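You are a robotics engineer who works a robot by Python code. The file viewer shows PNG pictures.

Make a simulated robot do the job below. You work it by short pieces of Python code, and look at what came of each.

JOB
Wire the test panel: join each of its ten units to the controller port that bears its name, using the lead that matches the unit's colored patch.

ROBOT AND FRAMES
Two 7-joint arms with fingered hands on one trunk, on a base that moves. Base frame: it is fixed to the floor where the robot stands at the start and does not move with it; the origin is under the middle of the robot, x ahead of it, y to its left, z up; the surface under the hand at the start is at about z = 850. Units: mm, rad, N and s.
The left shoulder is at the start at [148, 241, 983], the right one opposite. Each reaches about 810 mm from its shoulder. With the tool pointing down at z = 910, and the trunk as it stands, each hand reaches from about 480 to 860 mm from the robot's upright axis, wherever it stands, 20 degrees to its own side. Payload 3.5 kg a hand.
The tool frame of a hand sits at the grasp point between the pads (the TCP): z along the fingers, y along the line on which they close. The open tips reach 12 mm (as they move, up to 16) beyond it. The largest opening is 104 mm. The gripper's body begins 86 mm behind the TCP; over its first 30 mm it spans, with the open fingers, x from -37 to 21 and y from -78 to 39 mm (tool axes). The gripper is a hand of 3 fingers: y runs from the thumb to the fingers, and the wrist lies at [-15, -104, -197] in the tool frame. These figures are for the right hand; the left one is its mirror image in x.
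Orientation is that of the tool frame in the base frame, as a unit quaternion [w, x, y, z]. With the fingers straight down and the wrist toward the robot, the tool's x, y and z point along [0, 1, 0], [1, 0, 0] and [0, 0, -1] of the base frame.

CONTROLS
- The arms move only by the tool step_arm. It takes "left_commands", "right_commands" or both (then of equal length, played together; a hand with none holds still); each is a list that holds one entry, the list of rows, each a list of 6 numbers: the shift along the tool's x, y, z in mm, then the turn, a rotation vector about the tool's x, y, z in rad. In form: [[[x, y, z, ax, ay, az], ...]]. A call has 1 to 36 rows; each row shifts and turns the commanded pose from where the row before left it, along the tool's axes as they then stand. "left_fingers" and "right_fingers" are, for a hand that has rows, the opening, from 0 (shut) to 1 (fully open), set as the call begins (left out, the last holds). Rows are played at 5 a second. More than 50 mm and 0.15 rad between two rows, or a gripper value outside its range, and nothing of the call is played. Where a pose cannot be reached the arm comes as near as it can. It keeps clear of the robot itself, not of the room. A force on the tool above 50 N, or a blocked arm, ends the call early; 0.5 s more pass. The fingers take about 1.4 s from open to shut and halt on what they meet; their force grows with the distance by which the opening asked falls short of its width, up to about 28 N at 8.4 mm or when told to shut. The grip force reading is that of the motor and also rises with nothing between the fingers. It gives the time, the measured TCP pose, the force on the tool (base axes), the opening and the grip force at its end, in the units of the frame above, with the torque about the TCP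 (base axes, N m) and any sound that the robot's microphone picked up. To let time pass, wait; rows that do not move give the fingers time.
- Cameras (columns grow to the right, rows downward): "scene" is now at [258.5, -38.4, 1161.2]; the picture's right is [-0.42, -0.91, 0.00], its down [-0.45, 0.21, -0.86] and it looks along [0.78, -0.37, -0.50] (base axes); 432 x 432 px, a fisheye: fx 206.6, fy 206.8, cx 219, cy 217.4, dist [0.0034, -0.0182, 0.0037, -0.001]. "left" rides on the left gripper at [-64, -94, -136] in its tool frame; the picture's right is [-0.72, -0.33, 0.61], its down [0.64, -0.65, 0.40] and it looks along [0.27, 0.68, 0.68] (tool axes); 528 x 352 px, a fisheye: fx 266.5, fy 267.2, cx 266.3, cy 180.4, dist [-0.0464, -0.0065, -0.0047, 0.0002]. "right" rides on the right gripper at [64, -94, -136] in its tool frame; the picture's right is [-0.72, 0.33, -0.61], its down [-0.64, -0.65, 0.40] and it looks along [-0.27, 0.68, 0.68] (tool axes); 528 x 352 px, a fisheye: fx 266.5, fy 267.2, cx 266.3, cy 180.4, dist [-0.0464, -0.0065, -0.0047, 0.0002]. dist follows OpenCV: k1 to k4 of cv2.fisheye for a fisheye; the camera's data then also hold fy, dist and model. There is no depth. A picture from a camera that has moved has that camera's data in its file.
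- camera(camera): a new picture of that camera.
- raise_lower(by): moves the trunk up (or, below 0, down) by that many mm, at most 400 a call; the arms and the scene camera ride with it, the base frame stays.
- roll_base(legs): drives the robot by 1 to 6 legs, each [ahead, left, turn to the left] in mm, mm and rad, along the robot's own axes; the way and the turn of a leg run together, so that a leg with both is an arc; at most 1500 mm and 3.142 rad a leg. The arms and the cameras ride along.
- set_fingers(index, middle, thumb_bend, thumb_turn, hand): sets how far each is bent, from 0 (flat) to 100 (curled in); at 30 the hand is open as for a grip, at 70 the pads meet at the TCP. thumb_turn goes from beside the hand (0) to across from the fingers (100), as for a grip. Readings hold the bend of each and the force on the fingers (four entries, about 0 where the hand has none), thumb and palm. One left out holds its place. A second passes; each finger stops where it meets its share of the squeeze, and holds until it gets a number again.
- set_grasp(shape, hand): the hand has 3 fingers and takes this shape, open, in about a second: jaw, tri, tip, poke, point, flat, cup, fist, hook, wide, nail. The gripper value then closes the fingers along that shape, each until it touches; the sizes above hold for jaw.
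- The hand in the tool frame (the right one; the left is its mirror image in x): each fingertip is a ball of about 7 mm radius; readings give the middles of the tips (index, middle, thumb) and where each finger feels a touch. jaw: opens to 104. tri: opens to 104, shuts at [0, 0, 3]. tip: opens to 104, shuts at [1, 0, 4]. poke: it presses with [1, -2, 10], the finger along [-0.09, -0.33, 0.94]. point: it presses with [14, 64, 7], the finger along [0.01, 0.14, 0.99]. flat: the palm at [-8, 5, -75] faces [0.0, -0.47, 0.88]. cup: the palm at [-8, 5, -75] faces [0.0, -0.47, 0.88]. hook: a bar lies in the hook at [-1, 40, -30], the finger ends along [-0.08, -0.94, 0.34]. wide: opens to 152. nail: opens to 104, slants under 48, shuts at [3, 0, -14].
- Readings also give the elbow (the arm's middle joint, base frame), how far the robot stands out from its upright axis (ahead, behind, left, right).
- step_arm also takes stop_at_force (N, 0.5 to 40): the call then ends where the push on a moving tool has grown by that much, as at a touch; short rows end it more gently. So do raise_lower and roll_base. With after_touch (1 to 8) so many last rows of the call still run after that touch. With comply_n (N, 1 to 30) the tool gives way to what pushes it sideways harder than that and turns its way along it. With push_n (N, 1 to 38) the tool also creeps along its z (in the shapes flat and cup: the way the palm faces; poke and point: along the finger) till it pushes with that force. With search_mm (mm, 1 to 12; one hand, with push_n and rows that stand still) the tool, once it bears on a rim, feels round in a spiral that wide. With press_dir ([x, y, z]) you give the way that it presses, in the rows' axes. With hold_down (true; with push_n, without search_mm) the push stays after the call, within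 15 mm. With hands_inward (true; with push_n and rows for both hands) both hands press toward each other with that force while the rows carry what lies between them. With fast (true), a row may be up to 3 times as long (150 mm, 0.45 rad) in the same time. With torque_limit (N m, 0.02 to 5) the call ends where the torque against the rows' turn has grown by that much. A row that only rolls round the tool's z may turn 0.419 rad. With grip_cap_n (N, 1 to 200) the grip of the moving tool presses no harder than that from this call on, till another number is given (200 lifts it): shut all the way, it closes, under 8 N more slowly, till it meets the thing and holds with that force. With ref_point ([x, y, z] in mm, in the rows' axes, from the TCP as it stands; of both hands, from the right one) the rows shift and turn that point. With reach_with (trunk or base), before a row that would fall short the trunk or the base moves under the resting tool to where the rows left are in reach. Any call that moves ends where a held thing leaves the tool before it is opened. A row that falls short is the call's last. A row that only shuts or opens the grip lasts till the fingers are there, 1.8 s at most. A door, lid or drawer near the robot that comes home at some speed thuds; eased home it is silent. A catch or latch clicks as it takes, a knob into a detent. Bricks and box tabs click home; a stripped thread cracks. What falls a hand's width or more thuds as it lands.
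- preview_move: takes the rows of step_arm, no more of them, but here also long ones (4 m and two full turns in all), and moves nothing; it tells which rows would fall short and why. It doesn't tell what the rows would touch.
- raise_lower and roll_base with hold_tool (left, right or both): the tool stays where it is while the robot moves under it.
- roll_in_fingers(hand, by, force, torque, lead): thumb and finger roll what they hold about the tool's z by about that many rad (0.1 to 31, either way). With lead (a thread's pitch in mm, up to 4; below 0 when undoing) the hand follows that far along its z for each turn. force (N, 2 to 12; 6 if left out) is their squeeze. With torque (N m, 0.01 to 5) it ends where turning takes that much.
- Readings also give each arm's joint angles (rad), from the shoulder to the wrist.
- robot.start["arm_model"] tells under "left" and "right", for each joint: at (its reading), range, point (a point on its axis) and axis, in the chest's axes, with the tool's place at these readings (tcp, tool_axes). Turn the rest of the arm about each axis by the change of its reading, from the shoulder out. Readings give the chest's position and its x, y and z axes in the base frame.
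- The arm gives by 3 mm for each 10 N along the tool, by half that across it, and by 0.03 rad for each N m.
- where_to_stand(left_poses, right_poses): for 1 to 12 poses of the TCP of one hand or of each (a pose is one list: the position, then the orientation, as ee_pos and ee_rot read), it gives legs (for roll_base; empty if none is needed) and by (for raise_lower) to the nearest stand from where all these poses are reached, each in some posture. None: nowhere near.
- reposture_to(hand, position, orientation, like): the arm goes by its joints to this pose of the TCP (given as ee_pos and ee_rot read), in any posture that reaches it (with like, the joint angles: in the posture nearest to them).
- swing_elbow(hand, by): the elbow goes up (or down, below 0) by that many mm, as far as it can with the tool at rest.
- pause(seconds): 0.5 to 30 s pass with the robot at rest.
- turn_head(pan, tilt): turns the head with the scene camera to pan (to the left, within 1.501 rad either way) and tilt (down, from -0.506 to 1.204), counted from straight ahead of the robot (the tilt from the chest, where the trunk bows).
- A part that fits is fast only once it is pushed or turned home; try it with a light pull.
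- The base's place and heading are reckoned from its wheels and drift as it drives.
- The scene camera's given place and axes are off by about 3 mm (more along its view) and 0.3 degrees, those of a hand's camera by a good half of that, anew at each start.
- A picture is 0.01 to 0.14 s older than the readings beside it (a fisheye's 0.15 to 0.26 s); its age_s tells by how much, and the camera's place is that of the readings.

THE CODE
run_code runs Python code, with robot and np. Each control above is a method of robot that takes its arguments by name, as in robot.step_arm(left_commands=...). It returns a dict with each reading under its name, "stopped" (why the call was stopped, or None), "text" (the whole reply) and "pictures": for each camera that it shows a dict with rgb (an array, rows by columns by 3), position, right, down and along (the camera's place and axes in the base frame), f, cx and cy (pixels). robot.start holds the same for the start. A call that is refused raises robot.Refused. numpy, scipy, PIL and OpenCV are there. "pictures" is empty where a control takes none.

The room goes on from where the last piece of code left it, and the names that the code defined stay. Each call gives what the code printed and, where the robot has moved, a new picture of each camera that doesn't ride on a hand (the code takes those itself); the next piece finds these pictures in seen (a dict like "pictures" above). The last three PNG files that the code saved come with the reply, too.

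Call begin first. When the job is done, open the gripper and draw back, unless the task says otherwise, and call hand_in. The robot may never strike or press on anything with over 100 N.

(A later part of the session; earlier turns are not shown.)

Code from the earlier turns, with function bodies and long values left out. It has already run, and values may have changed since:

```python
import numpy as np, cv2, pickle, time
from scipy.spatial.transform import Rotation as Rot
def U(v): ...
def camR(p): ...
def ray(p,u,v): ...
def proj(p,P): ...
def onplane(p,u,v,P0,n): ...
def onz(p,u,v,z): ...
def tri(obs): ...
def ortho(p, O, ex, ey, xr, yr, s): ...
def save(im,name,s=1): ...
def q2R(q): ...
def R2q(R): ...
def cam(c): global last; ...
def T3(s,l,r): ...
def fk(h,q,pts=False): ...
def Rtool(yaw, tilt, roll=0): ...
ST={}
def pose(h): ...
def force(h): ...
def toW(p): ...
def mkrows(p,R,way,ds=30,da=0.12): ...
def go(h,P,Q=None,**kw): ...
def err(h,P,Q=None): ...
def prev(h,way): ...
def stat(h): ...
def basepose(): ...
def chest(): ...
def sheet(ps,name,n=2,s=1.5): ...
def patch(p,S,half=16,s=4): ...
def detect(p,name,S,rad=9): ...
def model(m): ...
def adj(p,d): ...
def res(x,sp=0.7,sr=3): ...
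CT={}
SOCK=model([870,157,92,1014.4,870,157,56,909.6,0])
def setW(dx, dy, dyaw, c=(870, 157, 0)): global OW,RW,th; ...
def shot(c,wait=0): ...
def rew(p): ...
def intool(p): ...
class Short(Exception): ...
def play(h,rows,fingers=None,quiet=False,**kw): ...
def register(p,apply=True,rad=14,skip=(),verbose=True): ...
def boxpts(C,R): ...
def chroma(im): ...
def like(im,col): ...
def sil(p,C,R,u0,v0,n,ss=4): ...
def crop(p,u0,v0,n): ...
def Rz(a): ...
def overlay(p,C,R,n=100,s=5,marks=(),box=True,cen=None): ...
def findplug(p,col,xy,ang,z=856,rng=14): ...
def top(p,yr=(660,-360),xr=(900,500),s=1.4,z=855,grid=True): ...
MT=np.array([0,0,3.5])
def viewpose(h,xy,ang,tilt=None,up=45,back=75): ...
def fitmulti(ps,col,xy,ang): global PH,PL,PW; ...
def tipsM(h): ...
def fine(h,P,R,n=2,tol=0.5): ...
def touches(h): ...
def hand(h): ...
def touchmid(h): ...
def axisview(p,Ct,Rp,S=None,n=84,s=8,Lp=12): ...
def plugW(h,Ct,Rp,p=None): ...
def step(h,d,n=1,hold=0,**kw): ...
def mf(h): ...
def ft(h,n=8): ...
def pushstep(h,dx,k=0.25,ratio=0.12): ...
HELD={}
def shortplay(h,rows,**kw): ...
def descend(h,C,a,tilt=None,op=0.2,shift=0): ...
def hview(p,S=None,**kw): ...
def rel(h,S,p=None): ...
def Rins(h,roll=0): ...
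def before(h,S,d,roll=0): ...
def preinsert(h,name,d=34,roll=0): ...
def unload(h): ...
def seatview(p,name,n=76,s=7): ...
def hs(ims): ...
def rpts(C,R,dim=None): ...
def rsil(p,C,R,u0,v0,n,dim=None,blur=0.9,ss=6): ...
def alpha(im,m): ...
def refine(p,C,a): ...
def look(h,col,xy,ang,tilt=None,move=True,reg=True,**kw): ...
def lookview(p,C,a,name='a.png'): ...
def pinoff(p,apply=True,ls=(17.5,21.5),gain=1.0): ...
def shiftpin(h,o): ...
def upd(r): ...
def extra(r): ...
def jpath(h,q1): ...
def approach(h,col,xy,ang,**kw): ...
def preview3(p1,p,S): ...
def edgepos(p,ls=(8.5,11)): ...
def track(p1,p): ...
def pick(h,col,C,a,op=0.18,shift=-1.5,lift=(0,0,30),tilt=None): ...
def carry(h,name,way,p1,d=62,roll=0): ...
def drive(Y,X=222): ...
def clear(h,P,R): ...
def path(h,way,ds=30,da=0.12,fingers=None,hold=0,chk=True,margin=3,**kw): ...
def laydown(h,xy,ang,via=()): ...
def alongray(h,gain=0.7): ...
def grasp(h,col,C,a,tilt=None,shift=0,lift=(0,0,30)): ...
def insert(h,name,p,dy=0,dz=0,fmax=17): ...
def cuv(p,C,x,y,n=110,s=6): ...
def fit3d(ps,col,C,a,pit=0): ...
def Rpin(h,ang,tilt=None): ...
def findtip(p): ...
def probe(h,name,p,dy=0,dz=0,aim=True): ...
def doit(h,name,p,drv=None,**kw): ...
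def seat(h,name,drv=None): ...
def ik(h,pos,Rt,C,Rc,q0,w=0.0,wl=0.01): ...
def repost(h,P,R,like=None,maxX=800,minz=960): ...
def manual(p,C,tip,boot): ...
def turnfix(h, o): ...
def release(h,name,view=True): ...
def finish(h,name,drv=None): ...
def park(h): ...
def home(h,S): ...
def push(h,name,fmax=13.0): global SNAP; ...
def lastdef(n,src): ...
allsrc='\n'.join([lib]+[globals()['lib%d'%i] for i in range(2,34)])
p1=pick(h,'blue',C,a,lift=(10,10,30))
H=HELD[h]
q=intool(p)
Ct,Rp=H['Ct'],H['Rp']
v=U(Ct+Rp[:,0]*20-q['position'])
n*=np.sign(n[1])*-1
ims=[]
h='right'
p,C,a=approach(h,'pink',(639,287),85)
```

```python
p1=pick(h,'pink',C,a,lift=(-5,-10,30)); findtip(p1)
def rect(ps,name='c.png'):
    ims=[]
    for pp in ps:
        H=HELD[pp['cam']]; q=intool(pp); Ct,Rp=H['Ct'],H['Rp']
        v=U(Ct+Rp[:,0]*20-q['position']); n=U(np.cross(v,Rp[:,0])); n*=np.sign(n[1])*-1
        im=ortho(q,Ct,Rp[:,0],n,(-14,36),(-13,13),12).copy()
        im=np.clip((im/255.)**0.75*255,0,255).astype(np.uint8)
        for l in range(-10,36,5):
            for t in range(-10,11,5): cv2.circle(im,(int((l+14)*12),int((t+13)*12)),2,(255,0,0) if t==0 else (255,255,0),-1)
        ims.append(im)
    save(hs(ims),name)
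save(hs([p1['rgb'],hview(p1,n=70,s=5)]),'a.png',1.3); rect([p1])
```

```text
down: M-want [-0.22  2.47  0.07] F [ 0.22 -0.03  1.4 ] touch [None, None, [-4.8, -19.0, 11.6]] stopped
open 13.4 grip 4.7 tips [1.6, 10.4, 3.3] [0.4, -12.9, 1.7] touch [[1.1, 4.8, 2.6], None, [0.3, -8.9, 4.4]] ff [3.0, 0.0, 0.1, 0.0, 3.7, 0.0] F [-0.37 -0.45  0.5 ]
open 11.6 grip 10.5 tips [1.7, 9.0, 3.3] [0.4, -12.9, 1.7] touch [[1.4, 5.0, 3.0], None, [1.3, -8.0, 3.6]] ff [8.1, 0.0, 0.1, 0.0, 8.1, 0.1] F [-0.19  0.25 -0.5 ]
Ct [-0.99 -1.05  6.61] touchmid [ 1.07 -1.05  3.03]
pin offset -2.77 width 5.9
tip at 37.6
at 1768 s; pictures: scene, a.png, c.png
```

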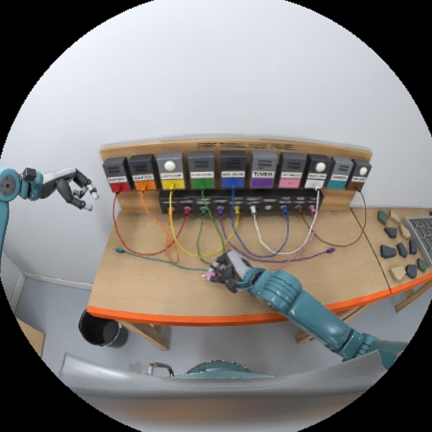

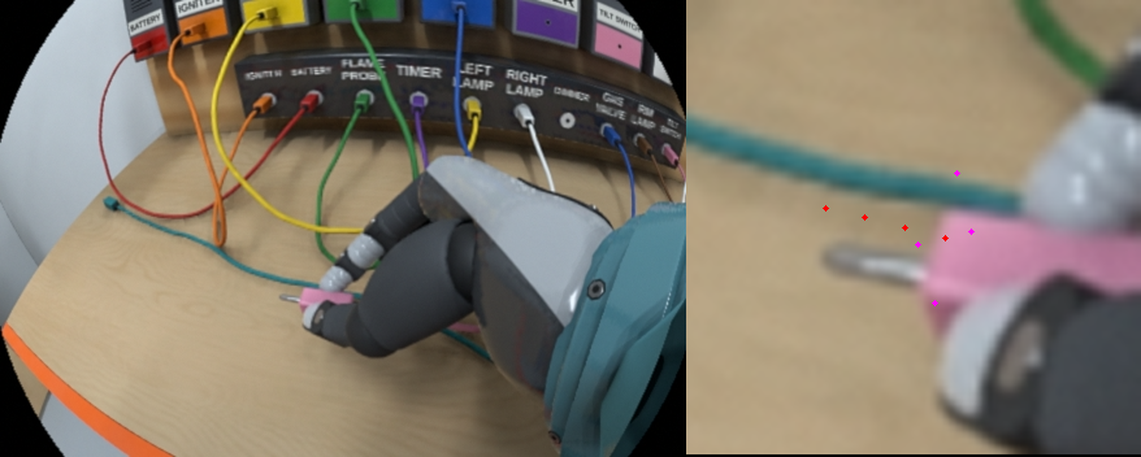

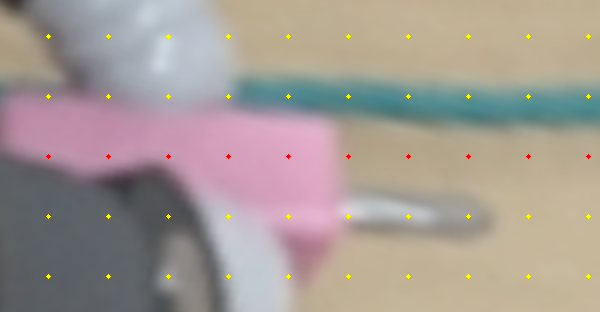

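```python
def setaxis(h,o0,slope,yawpart=1.0):
    H=HELD[h]; Ct,Rp=H['Ct'],H['Rp']; v=U(Ct+Rp[:,0]*20-CT[h]['position']); n=U(np.cross(v,Rp[:,0])); n*=np.sign(n[1])*-1
    npl=Rp.T@n
    H['Ct']=Ct+o0*n
    d=Rp[:,0]+slope*(yawpart*Rp[:,1]/npl[1]+(1-yawpart)*Rp[:,2]/npl[2]); d=U(d)
    ax=np.cross(Rp[:,0],d); H['Rp']=Rot.from_rotvec(ax).as_matrix()@Rp
print(lastdef('Rins',allsrc)); print(lastdef('edgepos',allsrc))
setaxis(h,3.4,0.075); HELD[h]['tip']=26.8
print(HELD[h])
_track=track
def track(p1,p): pass
p=carry(h,'Upink',[(np.array([620,230,930.]),Rpin(h,70)),(np.array([640,130,990.]),Rpin(h,50)),(np.array([710,60,1045.]),Rpin(h,25)),(np.array([770,25,1040.]),Rpin(h,8))],p1)
rect([p1,p])
```

```text
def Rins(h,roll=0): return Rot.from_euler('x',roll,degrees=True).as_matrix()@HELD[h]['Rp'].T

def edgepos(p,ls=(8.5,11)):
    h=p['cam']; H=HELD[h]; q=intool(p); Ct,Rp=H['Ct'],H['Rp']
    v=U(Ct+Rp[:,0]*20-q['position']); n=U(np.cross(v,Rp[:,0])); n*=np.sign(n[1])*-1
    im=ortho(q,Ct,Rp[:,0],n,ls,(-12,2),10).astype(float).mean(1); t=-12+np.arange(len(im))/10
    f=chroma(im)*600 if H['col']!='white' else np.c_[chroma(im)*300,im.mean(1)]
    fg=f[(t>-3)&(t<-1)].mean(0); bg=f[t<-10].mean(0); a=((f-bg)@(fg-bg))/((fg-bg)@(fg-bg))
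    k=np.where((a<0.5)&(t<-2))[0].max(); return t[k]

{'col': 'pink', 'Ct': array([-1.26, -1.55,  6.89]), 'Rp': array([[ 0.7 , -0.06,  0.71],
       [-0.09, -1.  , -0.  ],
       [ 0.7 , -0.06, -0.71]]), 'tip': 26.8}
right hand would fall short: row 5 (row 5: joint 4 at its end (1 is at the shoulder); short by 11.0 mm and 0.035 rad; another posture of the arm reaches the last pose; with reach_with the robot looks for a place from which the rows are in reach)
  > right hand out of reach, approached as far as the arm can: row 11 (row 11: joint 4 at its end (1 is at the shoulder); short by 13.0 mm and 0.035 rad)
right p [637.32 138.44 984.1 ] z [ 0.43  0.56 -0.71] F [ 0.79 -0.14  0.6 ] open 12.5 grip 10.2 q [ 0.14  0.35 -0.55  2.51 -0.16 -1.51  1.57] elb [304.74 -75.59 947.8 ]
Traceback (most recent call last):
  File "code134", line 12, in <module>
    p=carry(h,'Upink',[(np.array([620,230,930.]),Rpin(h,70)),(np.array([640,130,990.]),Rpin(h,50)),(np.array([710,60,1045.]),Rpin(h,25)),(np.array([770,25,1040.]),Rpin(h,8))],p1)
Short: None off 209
at 1775 s; pictures: scene
```

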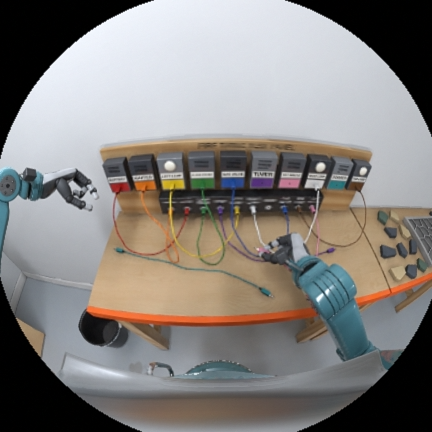

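```python
way=[(np.array([690,140,1010.]),Rpin(h,52)),(np.array([750,70,1045.]),Rpin(h,30)),(np.array([785,25,1040.]),Rpin(h,12))]
t=prev(h,way+[before(h,SOCK['Upink'],62),before(h,SOCK['Upink'],10)]); print(t)
if 'every row' in t:
    p=carry(h,'Upink',way,p1); rect([p1,p])
```

```text
every row is in reach
right fingertips at the last pose, as now bent (base frame): [[802.0, -297.0, 1021.0], [761.0, -265.0, 1057.0], [811.0, -277.0, 1021.0]]
register n=4 [-0.01 -0.   -0.92  0.14] rms 0.17
register n=2 [ 1.81 -0.83  0.15 -7.86] rms 0.09
rel cam [-34.46  -1.15   0.1 ] arm [-35.98   0.49  -0.17]
open 11.9 grip 10.4 tips [1.7, 9.0, 3.3] [0.4, -12.9, 1.7] touch [[1.1, 5.6, 2.6], None, [0.9, -6.7, 2.1]] ff [8.3, 0.0, 0.1, 0.1, 8.1, 0.0] F [-0.72 -0.36  0.4 ]
right p [ 829.93   18.3  1020.  ] z [ 0.71 -0.06 -0.71] F [-0.72 -0.36  0.4 ] open 11.9 grip 10.4 q [ 0.78  0.04 -0.48  1.61 -0.63 -1.83  2.04] elb [ 478.13   12.9  1011.3 ]
at 1790 s; pictures: scene, a.png, c.png
```

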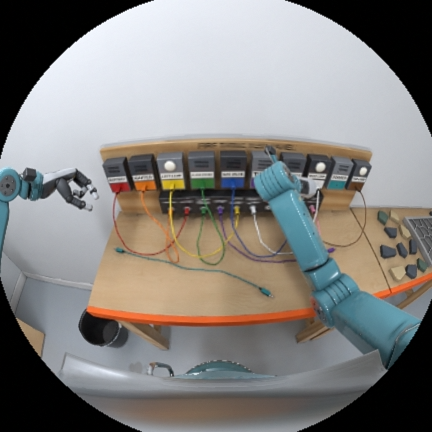

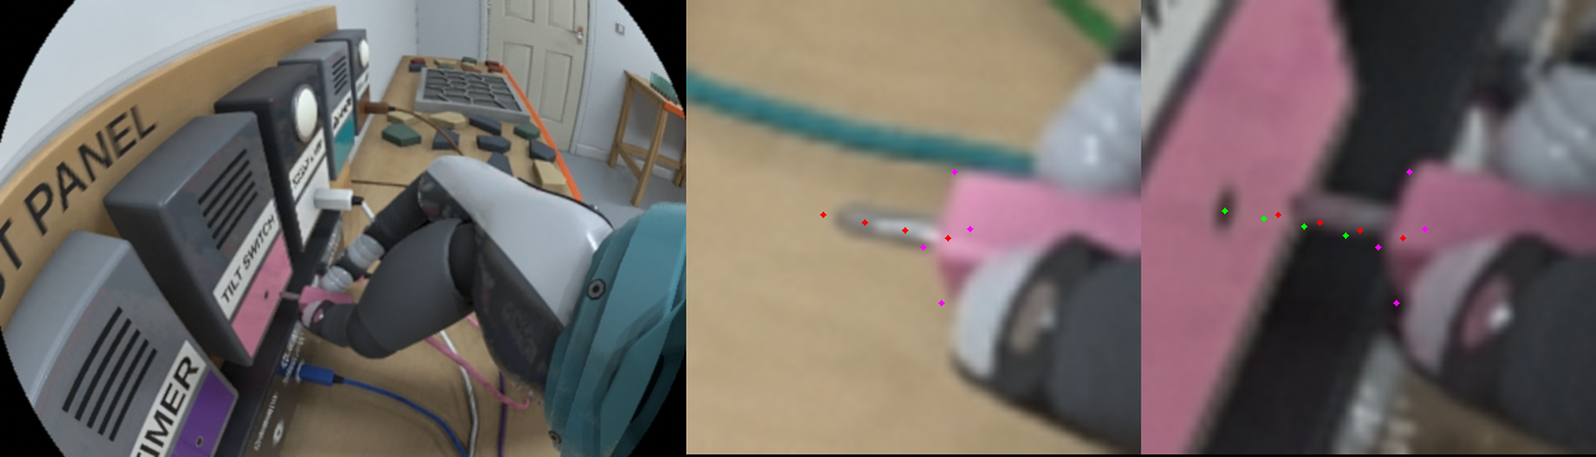

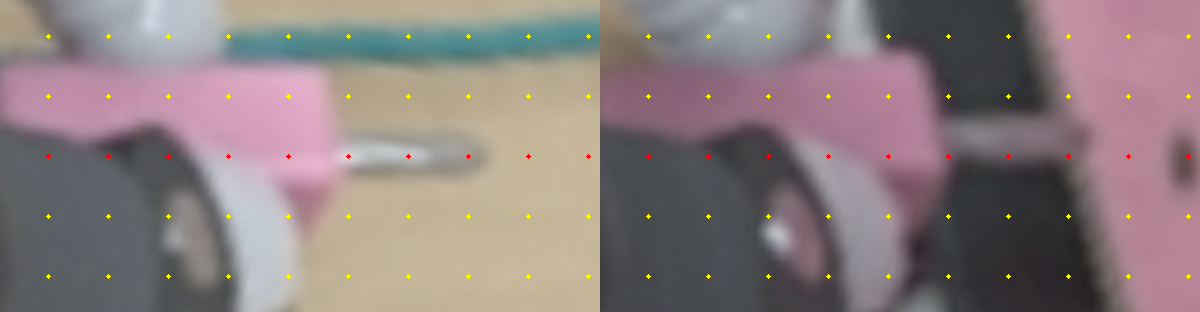

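```python
setaxis(h,0.0,-0.068,yawpart=0)
p=preinsert(h,'Upink',d=36); hand(h); preview3(p1,p,SOCK['Upink']); rect([p])
```

```text
register n=3 [-0.07 -0.    0.07  0.68] rms 0.17
register n=3 [ 0.78 -0.33 -0.2   2.42] rms 0.22
rel cam [-36.61   0.33   0.15] arm [-37.37  -0.06  -0.12]
open 11.7 grip 10.2 tips [1.7, 9.0, 3.3] [0.4, -12.9, 1.7] touch [[1.0, 4.8, 2.6], None, [0.3, -7.6, 3.3]] ff [7.9, 0.0, 0.0, 0.0, 7.9, 0.1] F [0.66 0.55 0.4 ]
at 1794 s; pictures: scene, a.png, c.png
```

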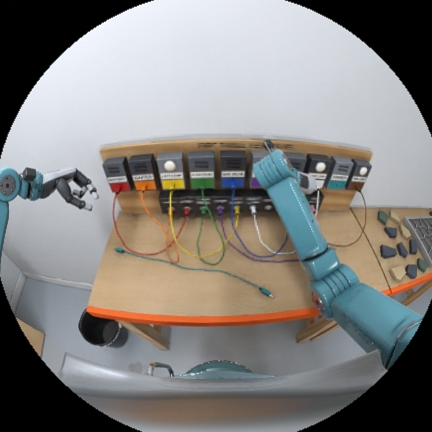

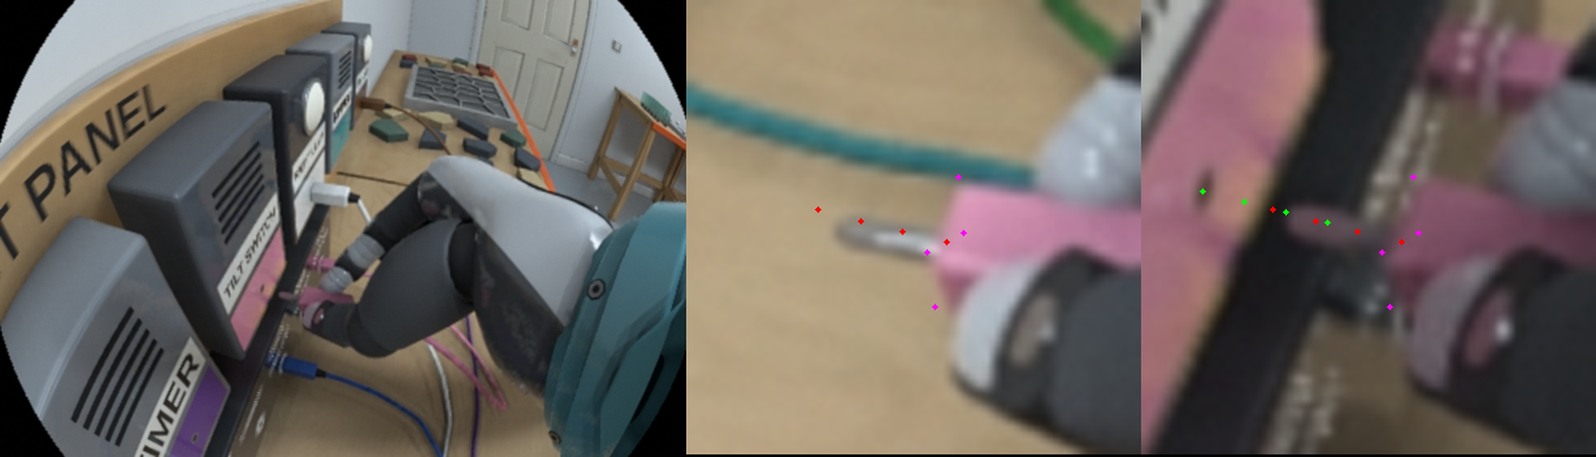

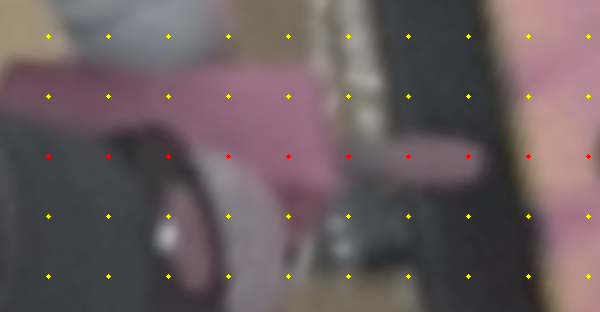

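```python
shiftpin(h,0.25)
s_=doit(h,'Upink',p,drv=-40)
```

```text
hole seen at [-0.06 -0.23] 0.94
aim [-36.61   0.6    0.24]
probe 4.5:[-1.2 -0.2  0.4] 3.8:[-1.7  1.8 -0. ] 5.4:[-3.2  2.2  1. ]
depth 5.6
  !! heard: snap 1809.6
-20.4:4 -19.7:3 -18.3:5 -18.3:5 -16.3:7 -16.2:8 -16.2:9 -14.2:11 -12.3:9 F [-8.71  1.4   0.8 ]
home -10.5:10 -10.5:10 -10.2:13 -10.2:13 -9.9:15 -9.5:15
end [-9.51  0.67  0.22] [-15.18  -0.59  -0.45] touchmid [ 0.3  -0.6   2.55]
open 9.9 grip 25.7 tips [1.2, 8.8, 3.2] [0.3, -10.8, 2.0] touch [[0.5, 5.1, 3.1], None, [0.1, -7.0, 2.4]] ff [24.6, 0.0, 0.1, 0.0, 23.3, 0.0] F [-15.57  -1.52  -0.3 ]
register n=2 [ 0.2   0.93  0.07 -2.81] rms 0.01
repost [ 0.6   0.9   0.05  1.98  1.35 -1.48  0.66] err 0.0 Xmax 779 zmin 1057
base [220.28 -49.69   0.01]
at 1834 s; pictures: scene, t.png, b.png
```

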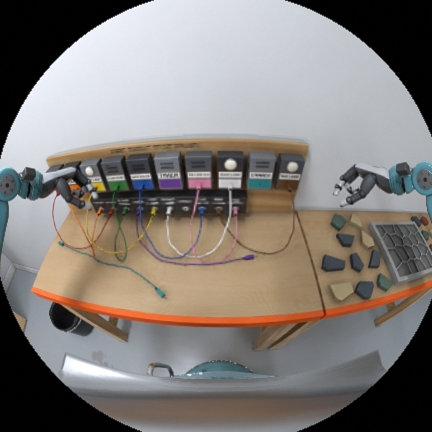

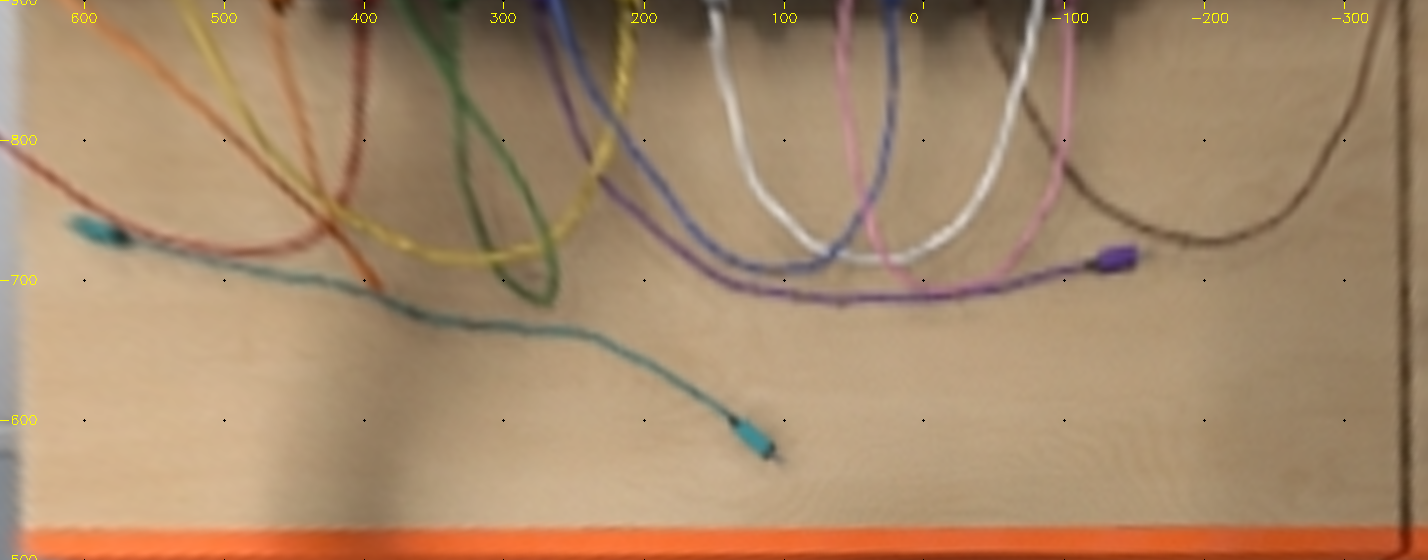

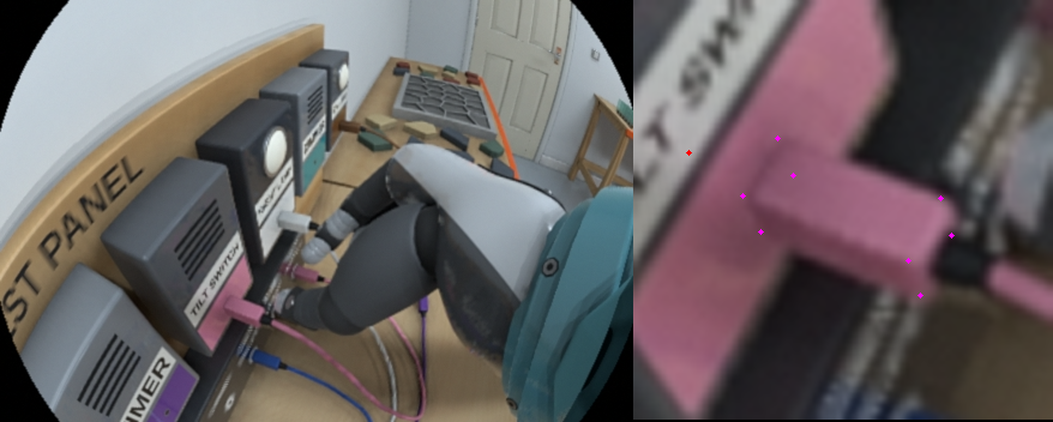

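```python
h='right'
print(MT)
p,C,a=approach(h,'purple',(712,-135),98,tilt=15,up=60,back=45)
```

```text
[0.  0.  3.5]
register n=2 [-0.82 -0.2  -0.22 -0.32] rms 0.01
purple [ 710.41 -134.82  855.8 ] ang 101.1 q 0.82 [28.22 11.06] cost 69
right p [ 719.18 -178.08  916.6 ] z [-0.04  0.25 -0.97] F [-1.11  0.14  0.  ] open 20.0 grip 0.2 q [ 0.73  0.69 -0.82  1.98  0.64 -1.23  0.9 ] elb [ 445.1  -465.16 1043.1 ]
at 1838 s; pictures: scene, a.png
```

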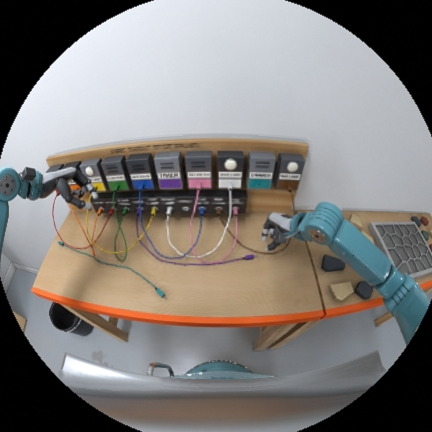

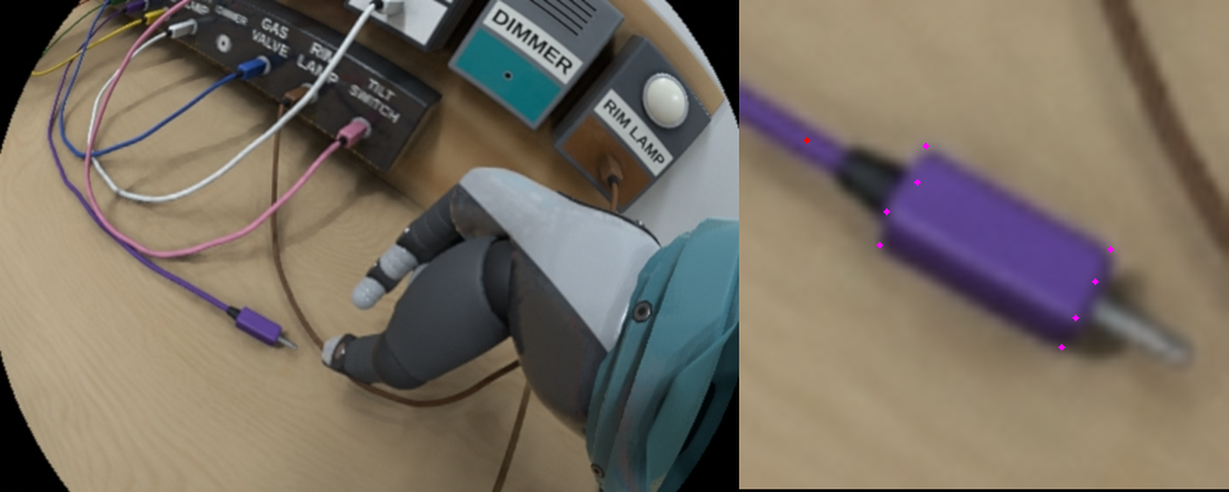

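```python
dz=descend(h,C,a,tilt=15,op=0.18,shift=0); print(dz)
if abs(dz)<2.5:
    p1=grasp(h,'purple',C,a,tilt=15,shift=0,lift=(-8,0,16))
    save(p1['rgb'],'a.png',1.3)
    if h in HELD:
        H=HELD[h]; R=Rz(85)@H['Rp'].T
        print(prev(h,[(np.array([610,-105,870.]),R)]))
```

```text
down: M-want [-0.97  1.31  0.9 ] F [-0.79 -0.17 -0.5 ] touch [None, None, [-6.2, -18.9, 12.6]] stopped
0.8996053877198165
open 8.4 grip 5.0 tips [1.2, 8.6, 3.8] [0.4, -14.9, 3.6] touch [[1.6, 3.5, 4.3], None, [-0.9, -9.1, 4.7]] ff [4.4, 0.0, 0.0, 0.1, 5.8, 0.0] F [ 0.09 -1.45  1.  ]
open 6.2 grip 10.4 tips [1.2, 8.6, 3.8] [0.6, -13.2, 2.8] touch [[1.9, 5.7, 4.1], None, [-0.3, -7.4, 2.2]] ff [9.7, 0.1, 0.0, 0.0, 9.5, 0.0] F [0.47 0.17 0.6 ]
Ct [-0.75 -1.22  6.3 ] touchmid [ 0.72 -1.22  3.3 ]
every row is in reach
right fingertips at the last pose, as now bent (base frame): [[539.0, -323.0, 866.0], [517.0, -341.0, 923.0], [518.0, -314.0, 866.0]]
at 1850 s; pictures: scene, a.png
```

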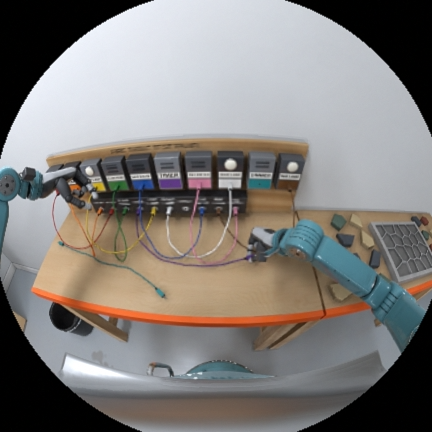

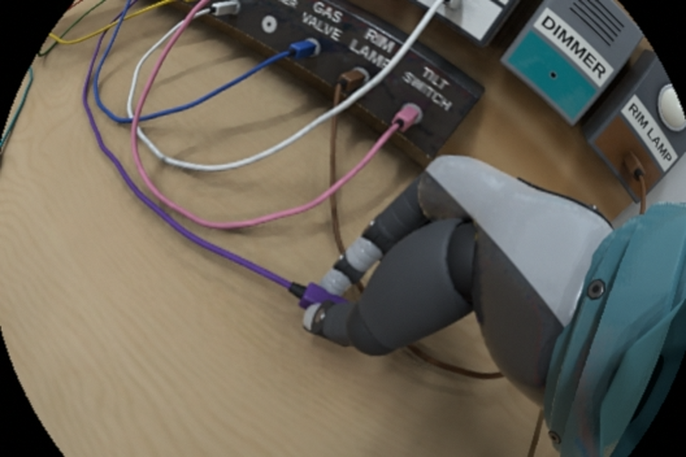

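```python
laydown(h,(605,-110),80)
p,R=pose(h); go(h,p+[30,-30,110],R); park(h)
s_=shot('scene',0.5); save(top(s_),'t.png')
```

```text
repost [ 0.51  0.89  0.16  2.02  1.35 -1.52  0.67] err 0.0 Xmax 691 zmin 1095
at 1865 s; pictures: scene, t.png
```

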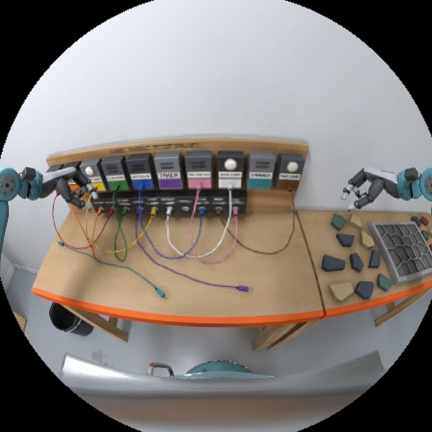

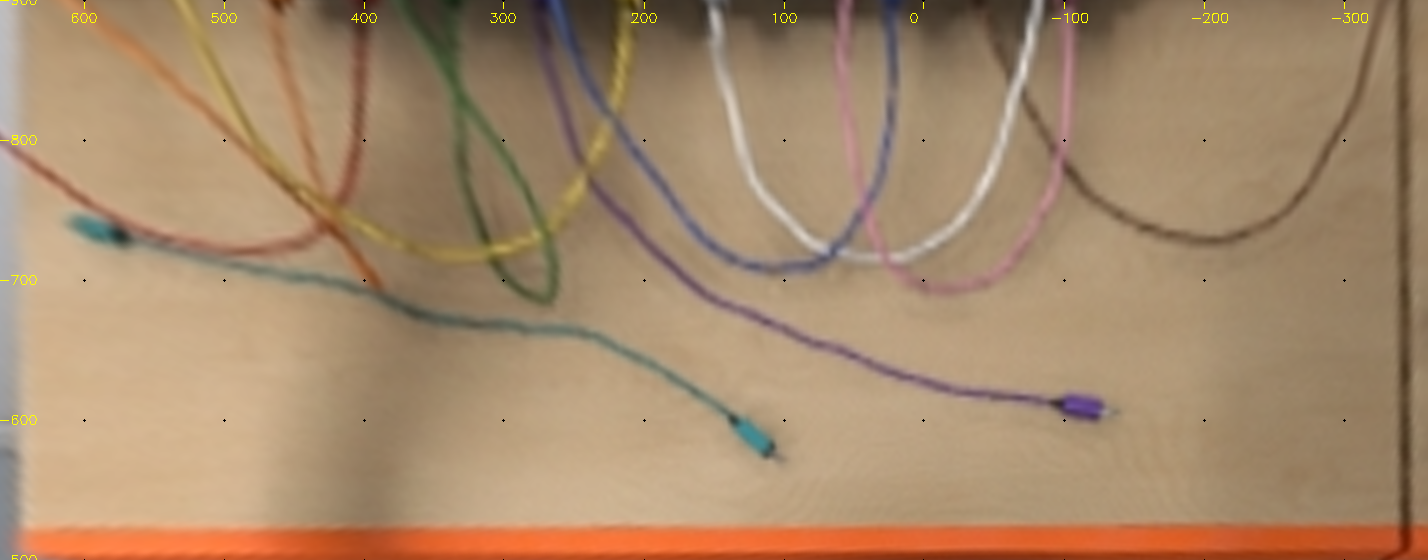

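```python
h='left'
P,R=viewpose(h,(586,122),-135); print(prev(h,[(P+[0,0,110],R),(P,R),(np.array([586,122,859.3])-R@MT,R)]))
p,C,a=approach(h,'teal',(586,122),-135)
```

```text
every row is in reach
left fingertips at the last pose, as now bent (base frame): [[589.0, -117.0, 859.0], [618.0, -78.0, 889.0], [573.0, -81.0, 860.0]]
register n=2 [ 0.06 -2.34  0.83 -0.04] rms 0.03
teal [582.77 121.26 855.8 ] ang -131.0 q 0.67 [25.58 11.11] cost 73
left p [638.6 177.7 902.1] z [-0.51 -0.5  -0.71] F [-0.45  0.69  0.4 ] open 19.8 grip 0.0 q [ 0.51  0.69 -0.32  1.46  1.71 -1.49 -0.35] elb [ 393.91  380.63 1022.9 ]
at 1870 s; pictures: scene, a.png
```

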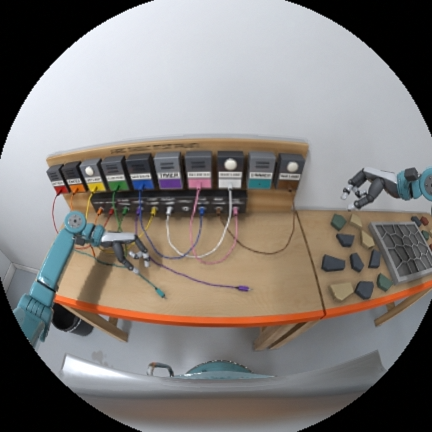

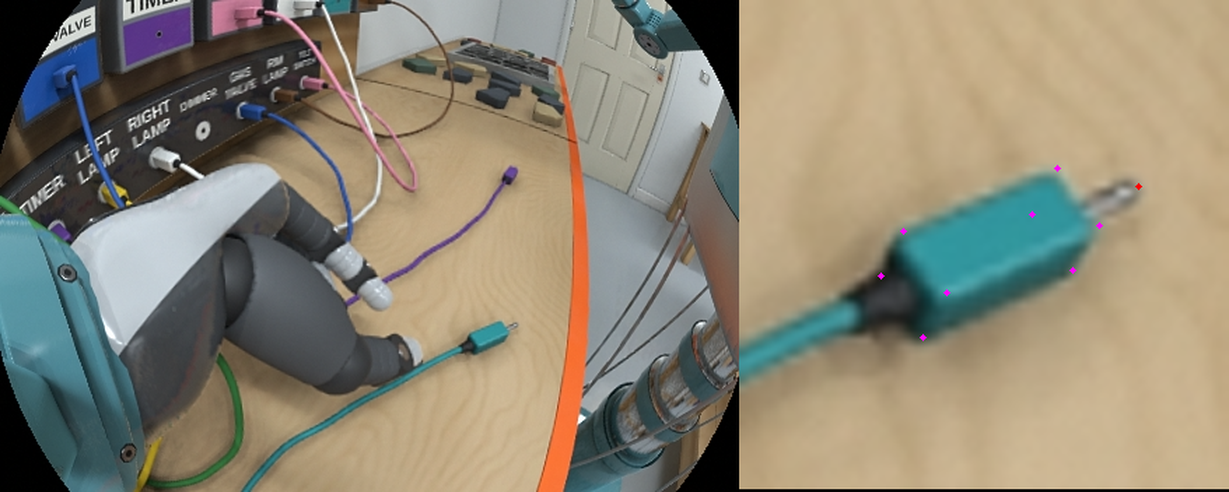

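```python
p1=pick(h,'teal',C,a,lift=(0,0,30)); findtip(p1); print(HELD[h])
save(hs([p1['rgb'],hview(p1,n=70,s=5)]),'a.png',1.3); rect([p1])
```

```text
down: M-want [-0.16 -0.25  0.12] F [-0.12 -0.26  0.8 ] touch [None, None, [5.0, -18.8, 11.4]] stopped
open 9.4 grip 5.0 tips [-1.1, 11.4, 3.9] [-0.9, -11.9, 3.0] touch [[-1.1, 6.2, 3.4], None, [-0.7, -7.2, 5.1]] ff [4.0, 0.0, 0.0, 0.0, 5.3, 0.0] F [-1.27  0.29  1.2 ]
open 8.7 grip 10.3 tips [-1.0, 10.0, 4.2] [-0.9, -11.9, 3.0] touch [[-1.3, 6.0, 4.2], None, [-1.6, -7.4, 2.6]] ff [9.7, 0.1, 0.1, 0.0, 9.8, 0.1] F [ 0.65 -0.94  0.1 ]
Ct [ 0.99 -1.    6.61] touchmid [-1.43 -1.    3.37]
pin offset -0.07 width 3.4
tip at 26.4
{'col': 'teal', 'Ct': array([ 0.96, -0.95,  6.59]), 'Rp': array([[-0.71,  0.  , -0.71],
       [ 0.  ,  1.  ,  0.  ],
       [ 0.71, -0.  , -0.71]]), 'tip': np.float64(26.4)}
at 1882 s; pictures: scene, a.png, c.png
```

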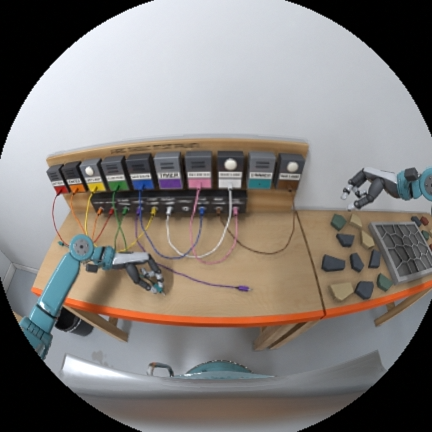

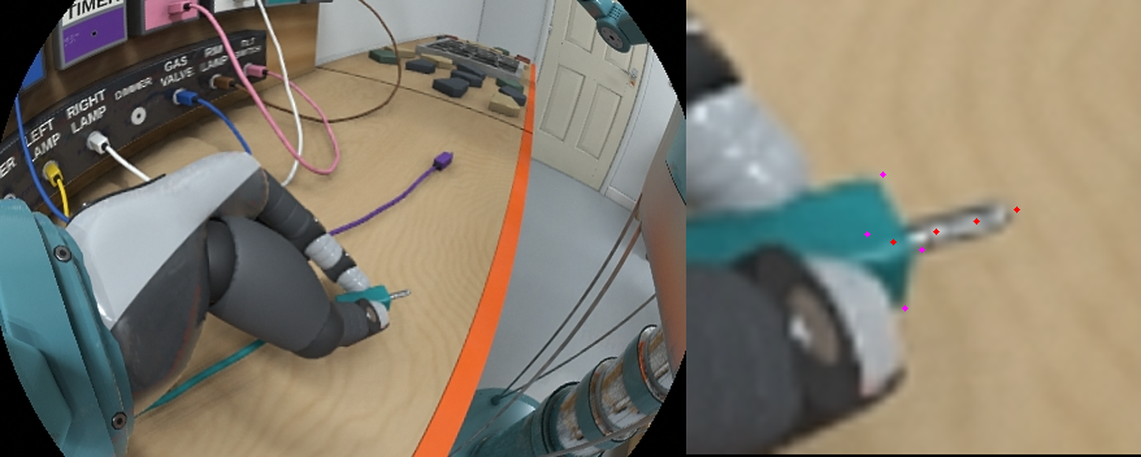

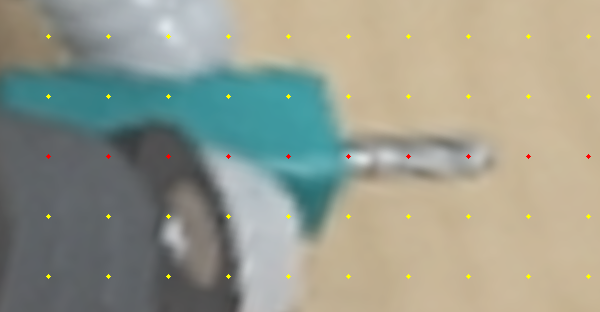

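```python
print({k:v for k,v in ST.items() if 'stand' in k or 'out' in k})
go(h,[578,70,905],Rpin(h,-105),ds=12,da=0.08,stop_at_force=4)
drive(-220); hand(h); stat(h)
s_=shot('scene',0.5); save(top(s_),'t.png')
```

```text
{"right joints allow a turn about the tool's z of": [1.222, -4.538], 'stands out': [508.0, 240.0, 505.0, 586.0], "left joints allow a turn about the tool's z of": [2.618, -3.665], 'right hand out of reach, approached as far as the arm can': 'row 11 (row 11: joint 4 at its end (1 is at the shoulder); short by 13.0 mm and 0.035 rad)', 'left hand out of reach, approached as far as the arm can': 'row 1 (row 1: joint 1, 5 at its end (1 is at the shoulder); short by 8.0 mm and 0.0 rad)'}
base [ 226.91 -221.81    0.01]  
open 8.7 grip 10.3 tips [-1.0, 10.0, 4.2] [-0.9, -11.9, 3.0] touch [[-0.8, 5.5, 3.8], None, [-1.0, -7.8, 3.0]] ff [9.7, 0.1, 0.0, 0.0, 9.7, 0.0] F [ 0.53  0.29 -0.5 ]
left p [ 579.71 -103.11  905.2 ] z [-0.18 -0.68 -0.71] F [ 0.53  0.29 -0.5 ] open 8.7 grip 10.3 q [-0.02  0.64 -0.24  2.21  1.07 -0.98  0.47] elb [270.92 196.39 987.2 ]
at 1888 s; pictures: scene, t.png
```

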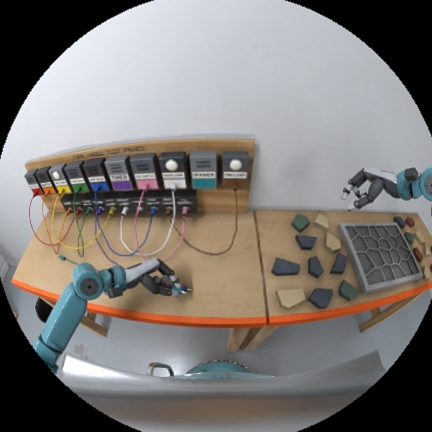

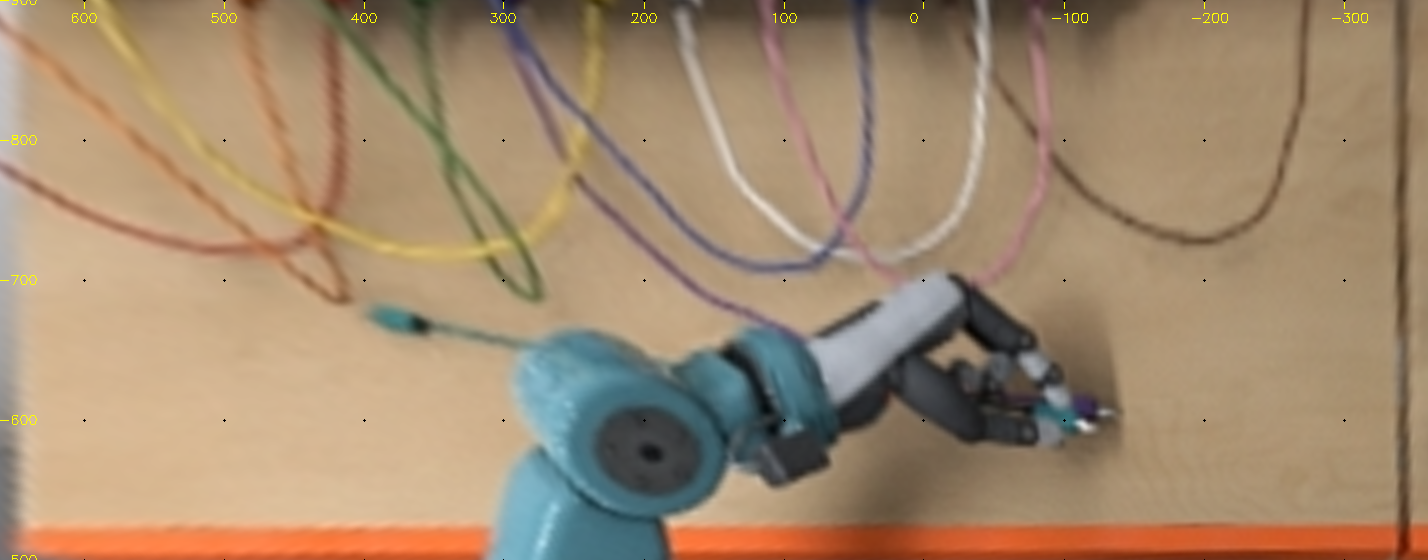

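```python
drive(-400); hand(h); stat(h)
s_=shot('scene',0.5); save(top(s_),'t.png')
way=[(np.array([630,-255,950.]),Rpin(h,-80)),(np.array([700,-210,1015.]),Rpin(h,-48)),(np.array([750,-180,1045.]),Rpin(h,-25)),(np.array([785,-168,1040.]),Rpin(h,-8))]
print(prev(h,way+[before(h,SOCK['Uteal'],62),before(h,SOCK['Uteal'],10)]))
```

```text
base [ 219.83 -398.54    0.02]  
open 8.7 grip 10.5 tips [-1.0, 10.0, 4.2] [-0.9, -11.9, 3.0] touch [[-0.4, 4.9, 4.2], None, [-1.4, -6.8, 2.7]] ff [9.6, 0.0, 0.0, 0.0, 9.7, 0.0] F [ 0.36 -0.72 -0.3 ]
left p [ 575.47 -278.84  905.3 ] z [-0.18 -0.68 -0.71] F [ 0.36 -0.72 -0.3 ] open 8.7 grip 10.5 q [-0.02  0.64 -0.24  2.21  1.07 -0.98  0.47] elb [267.91  20.14 984.4 ]
every row is in reach
left fingertips at the last pose, as now bent (base frame): [[748.0, -453.0, 1017.0], [696.0, -447.0, 1055.0], [740.0, -473.0, 1018.0]]
at 1891 s; pictures: scene, t.png
```

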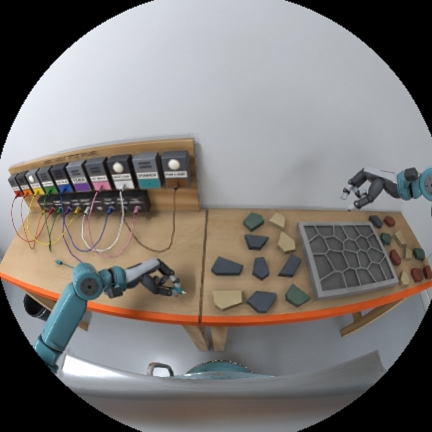

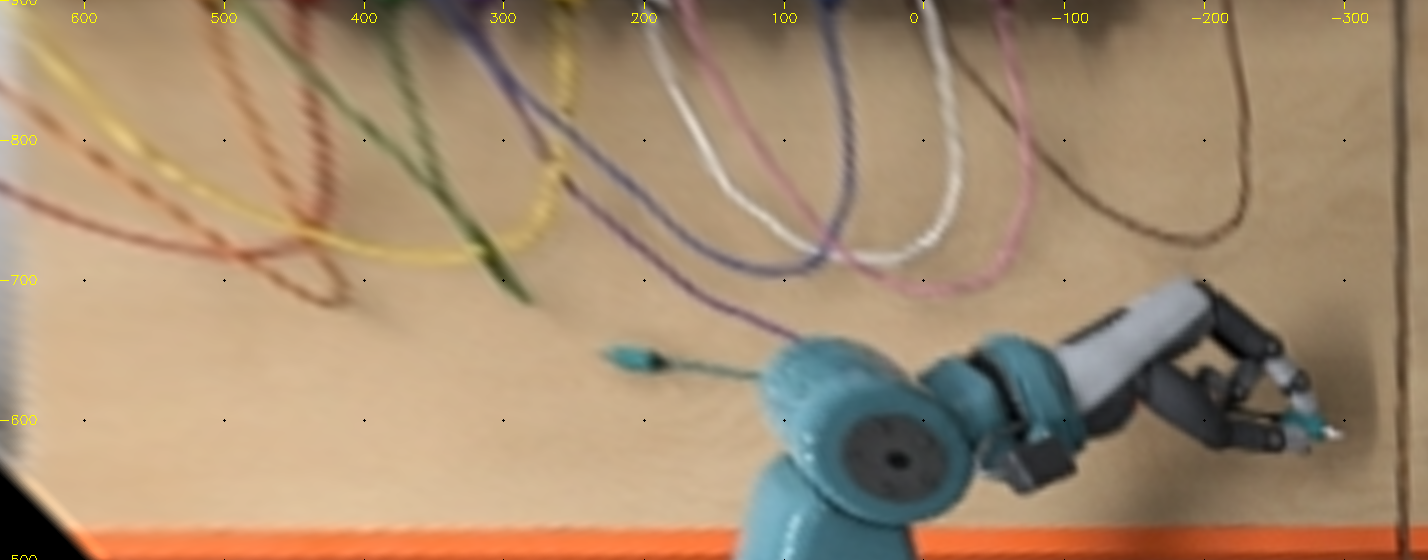

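```python
p=carry(h,'Uteal',way,p1); rect([p1,p])
```

```text
register: too few 1
register: too few 1
register: too few 1
rel cam [-33.28   1.76   0.25] arm [-32.95   1.03  -0.64]
open 8.7 grip 10.6 tips [-1.0, 10.1, 4.9] [-0.9, -11.9, 3.0] touch [[-0.9, 5.1, 4.0], None, [-0.8, -8.0, 2.8]] ff [9.5, 0.0, 0.1, 0.0, 9.5, 0.0] F [-0.36  0.4   0.  ]
left p [ 833.09 -162.99 1019.1 ] z [ 0.71 -0.01 -0.71] F [-0.36  0.4   0.  ] open 8.7 grip 10.6 q [ 0.74  0.04 -0.44  1.67 -0.61 -1.77  1.95] elb [ 474.43 -151.83 1000.7 ]
at 1908 s; pictures: scene, a.png, c.png
```

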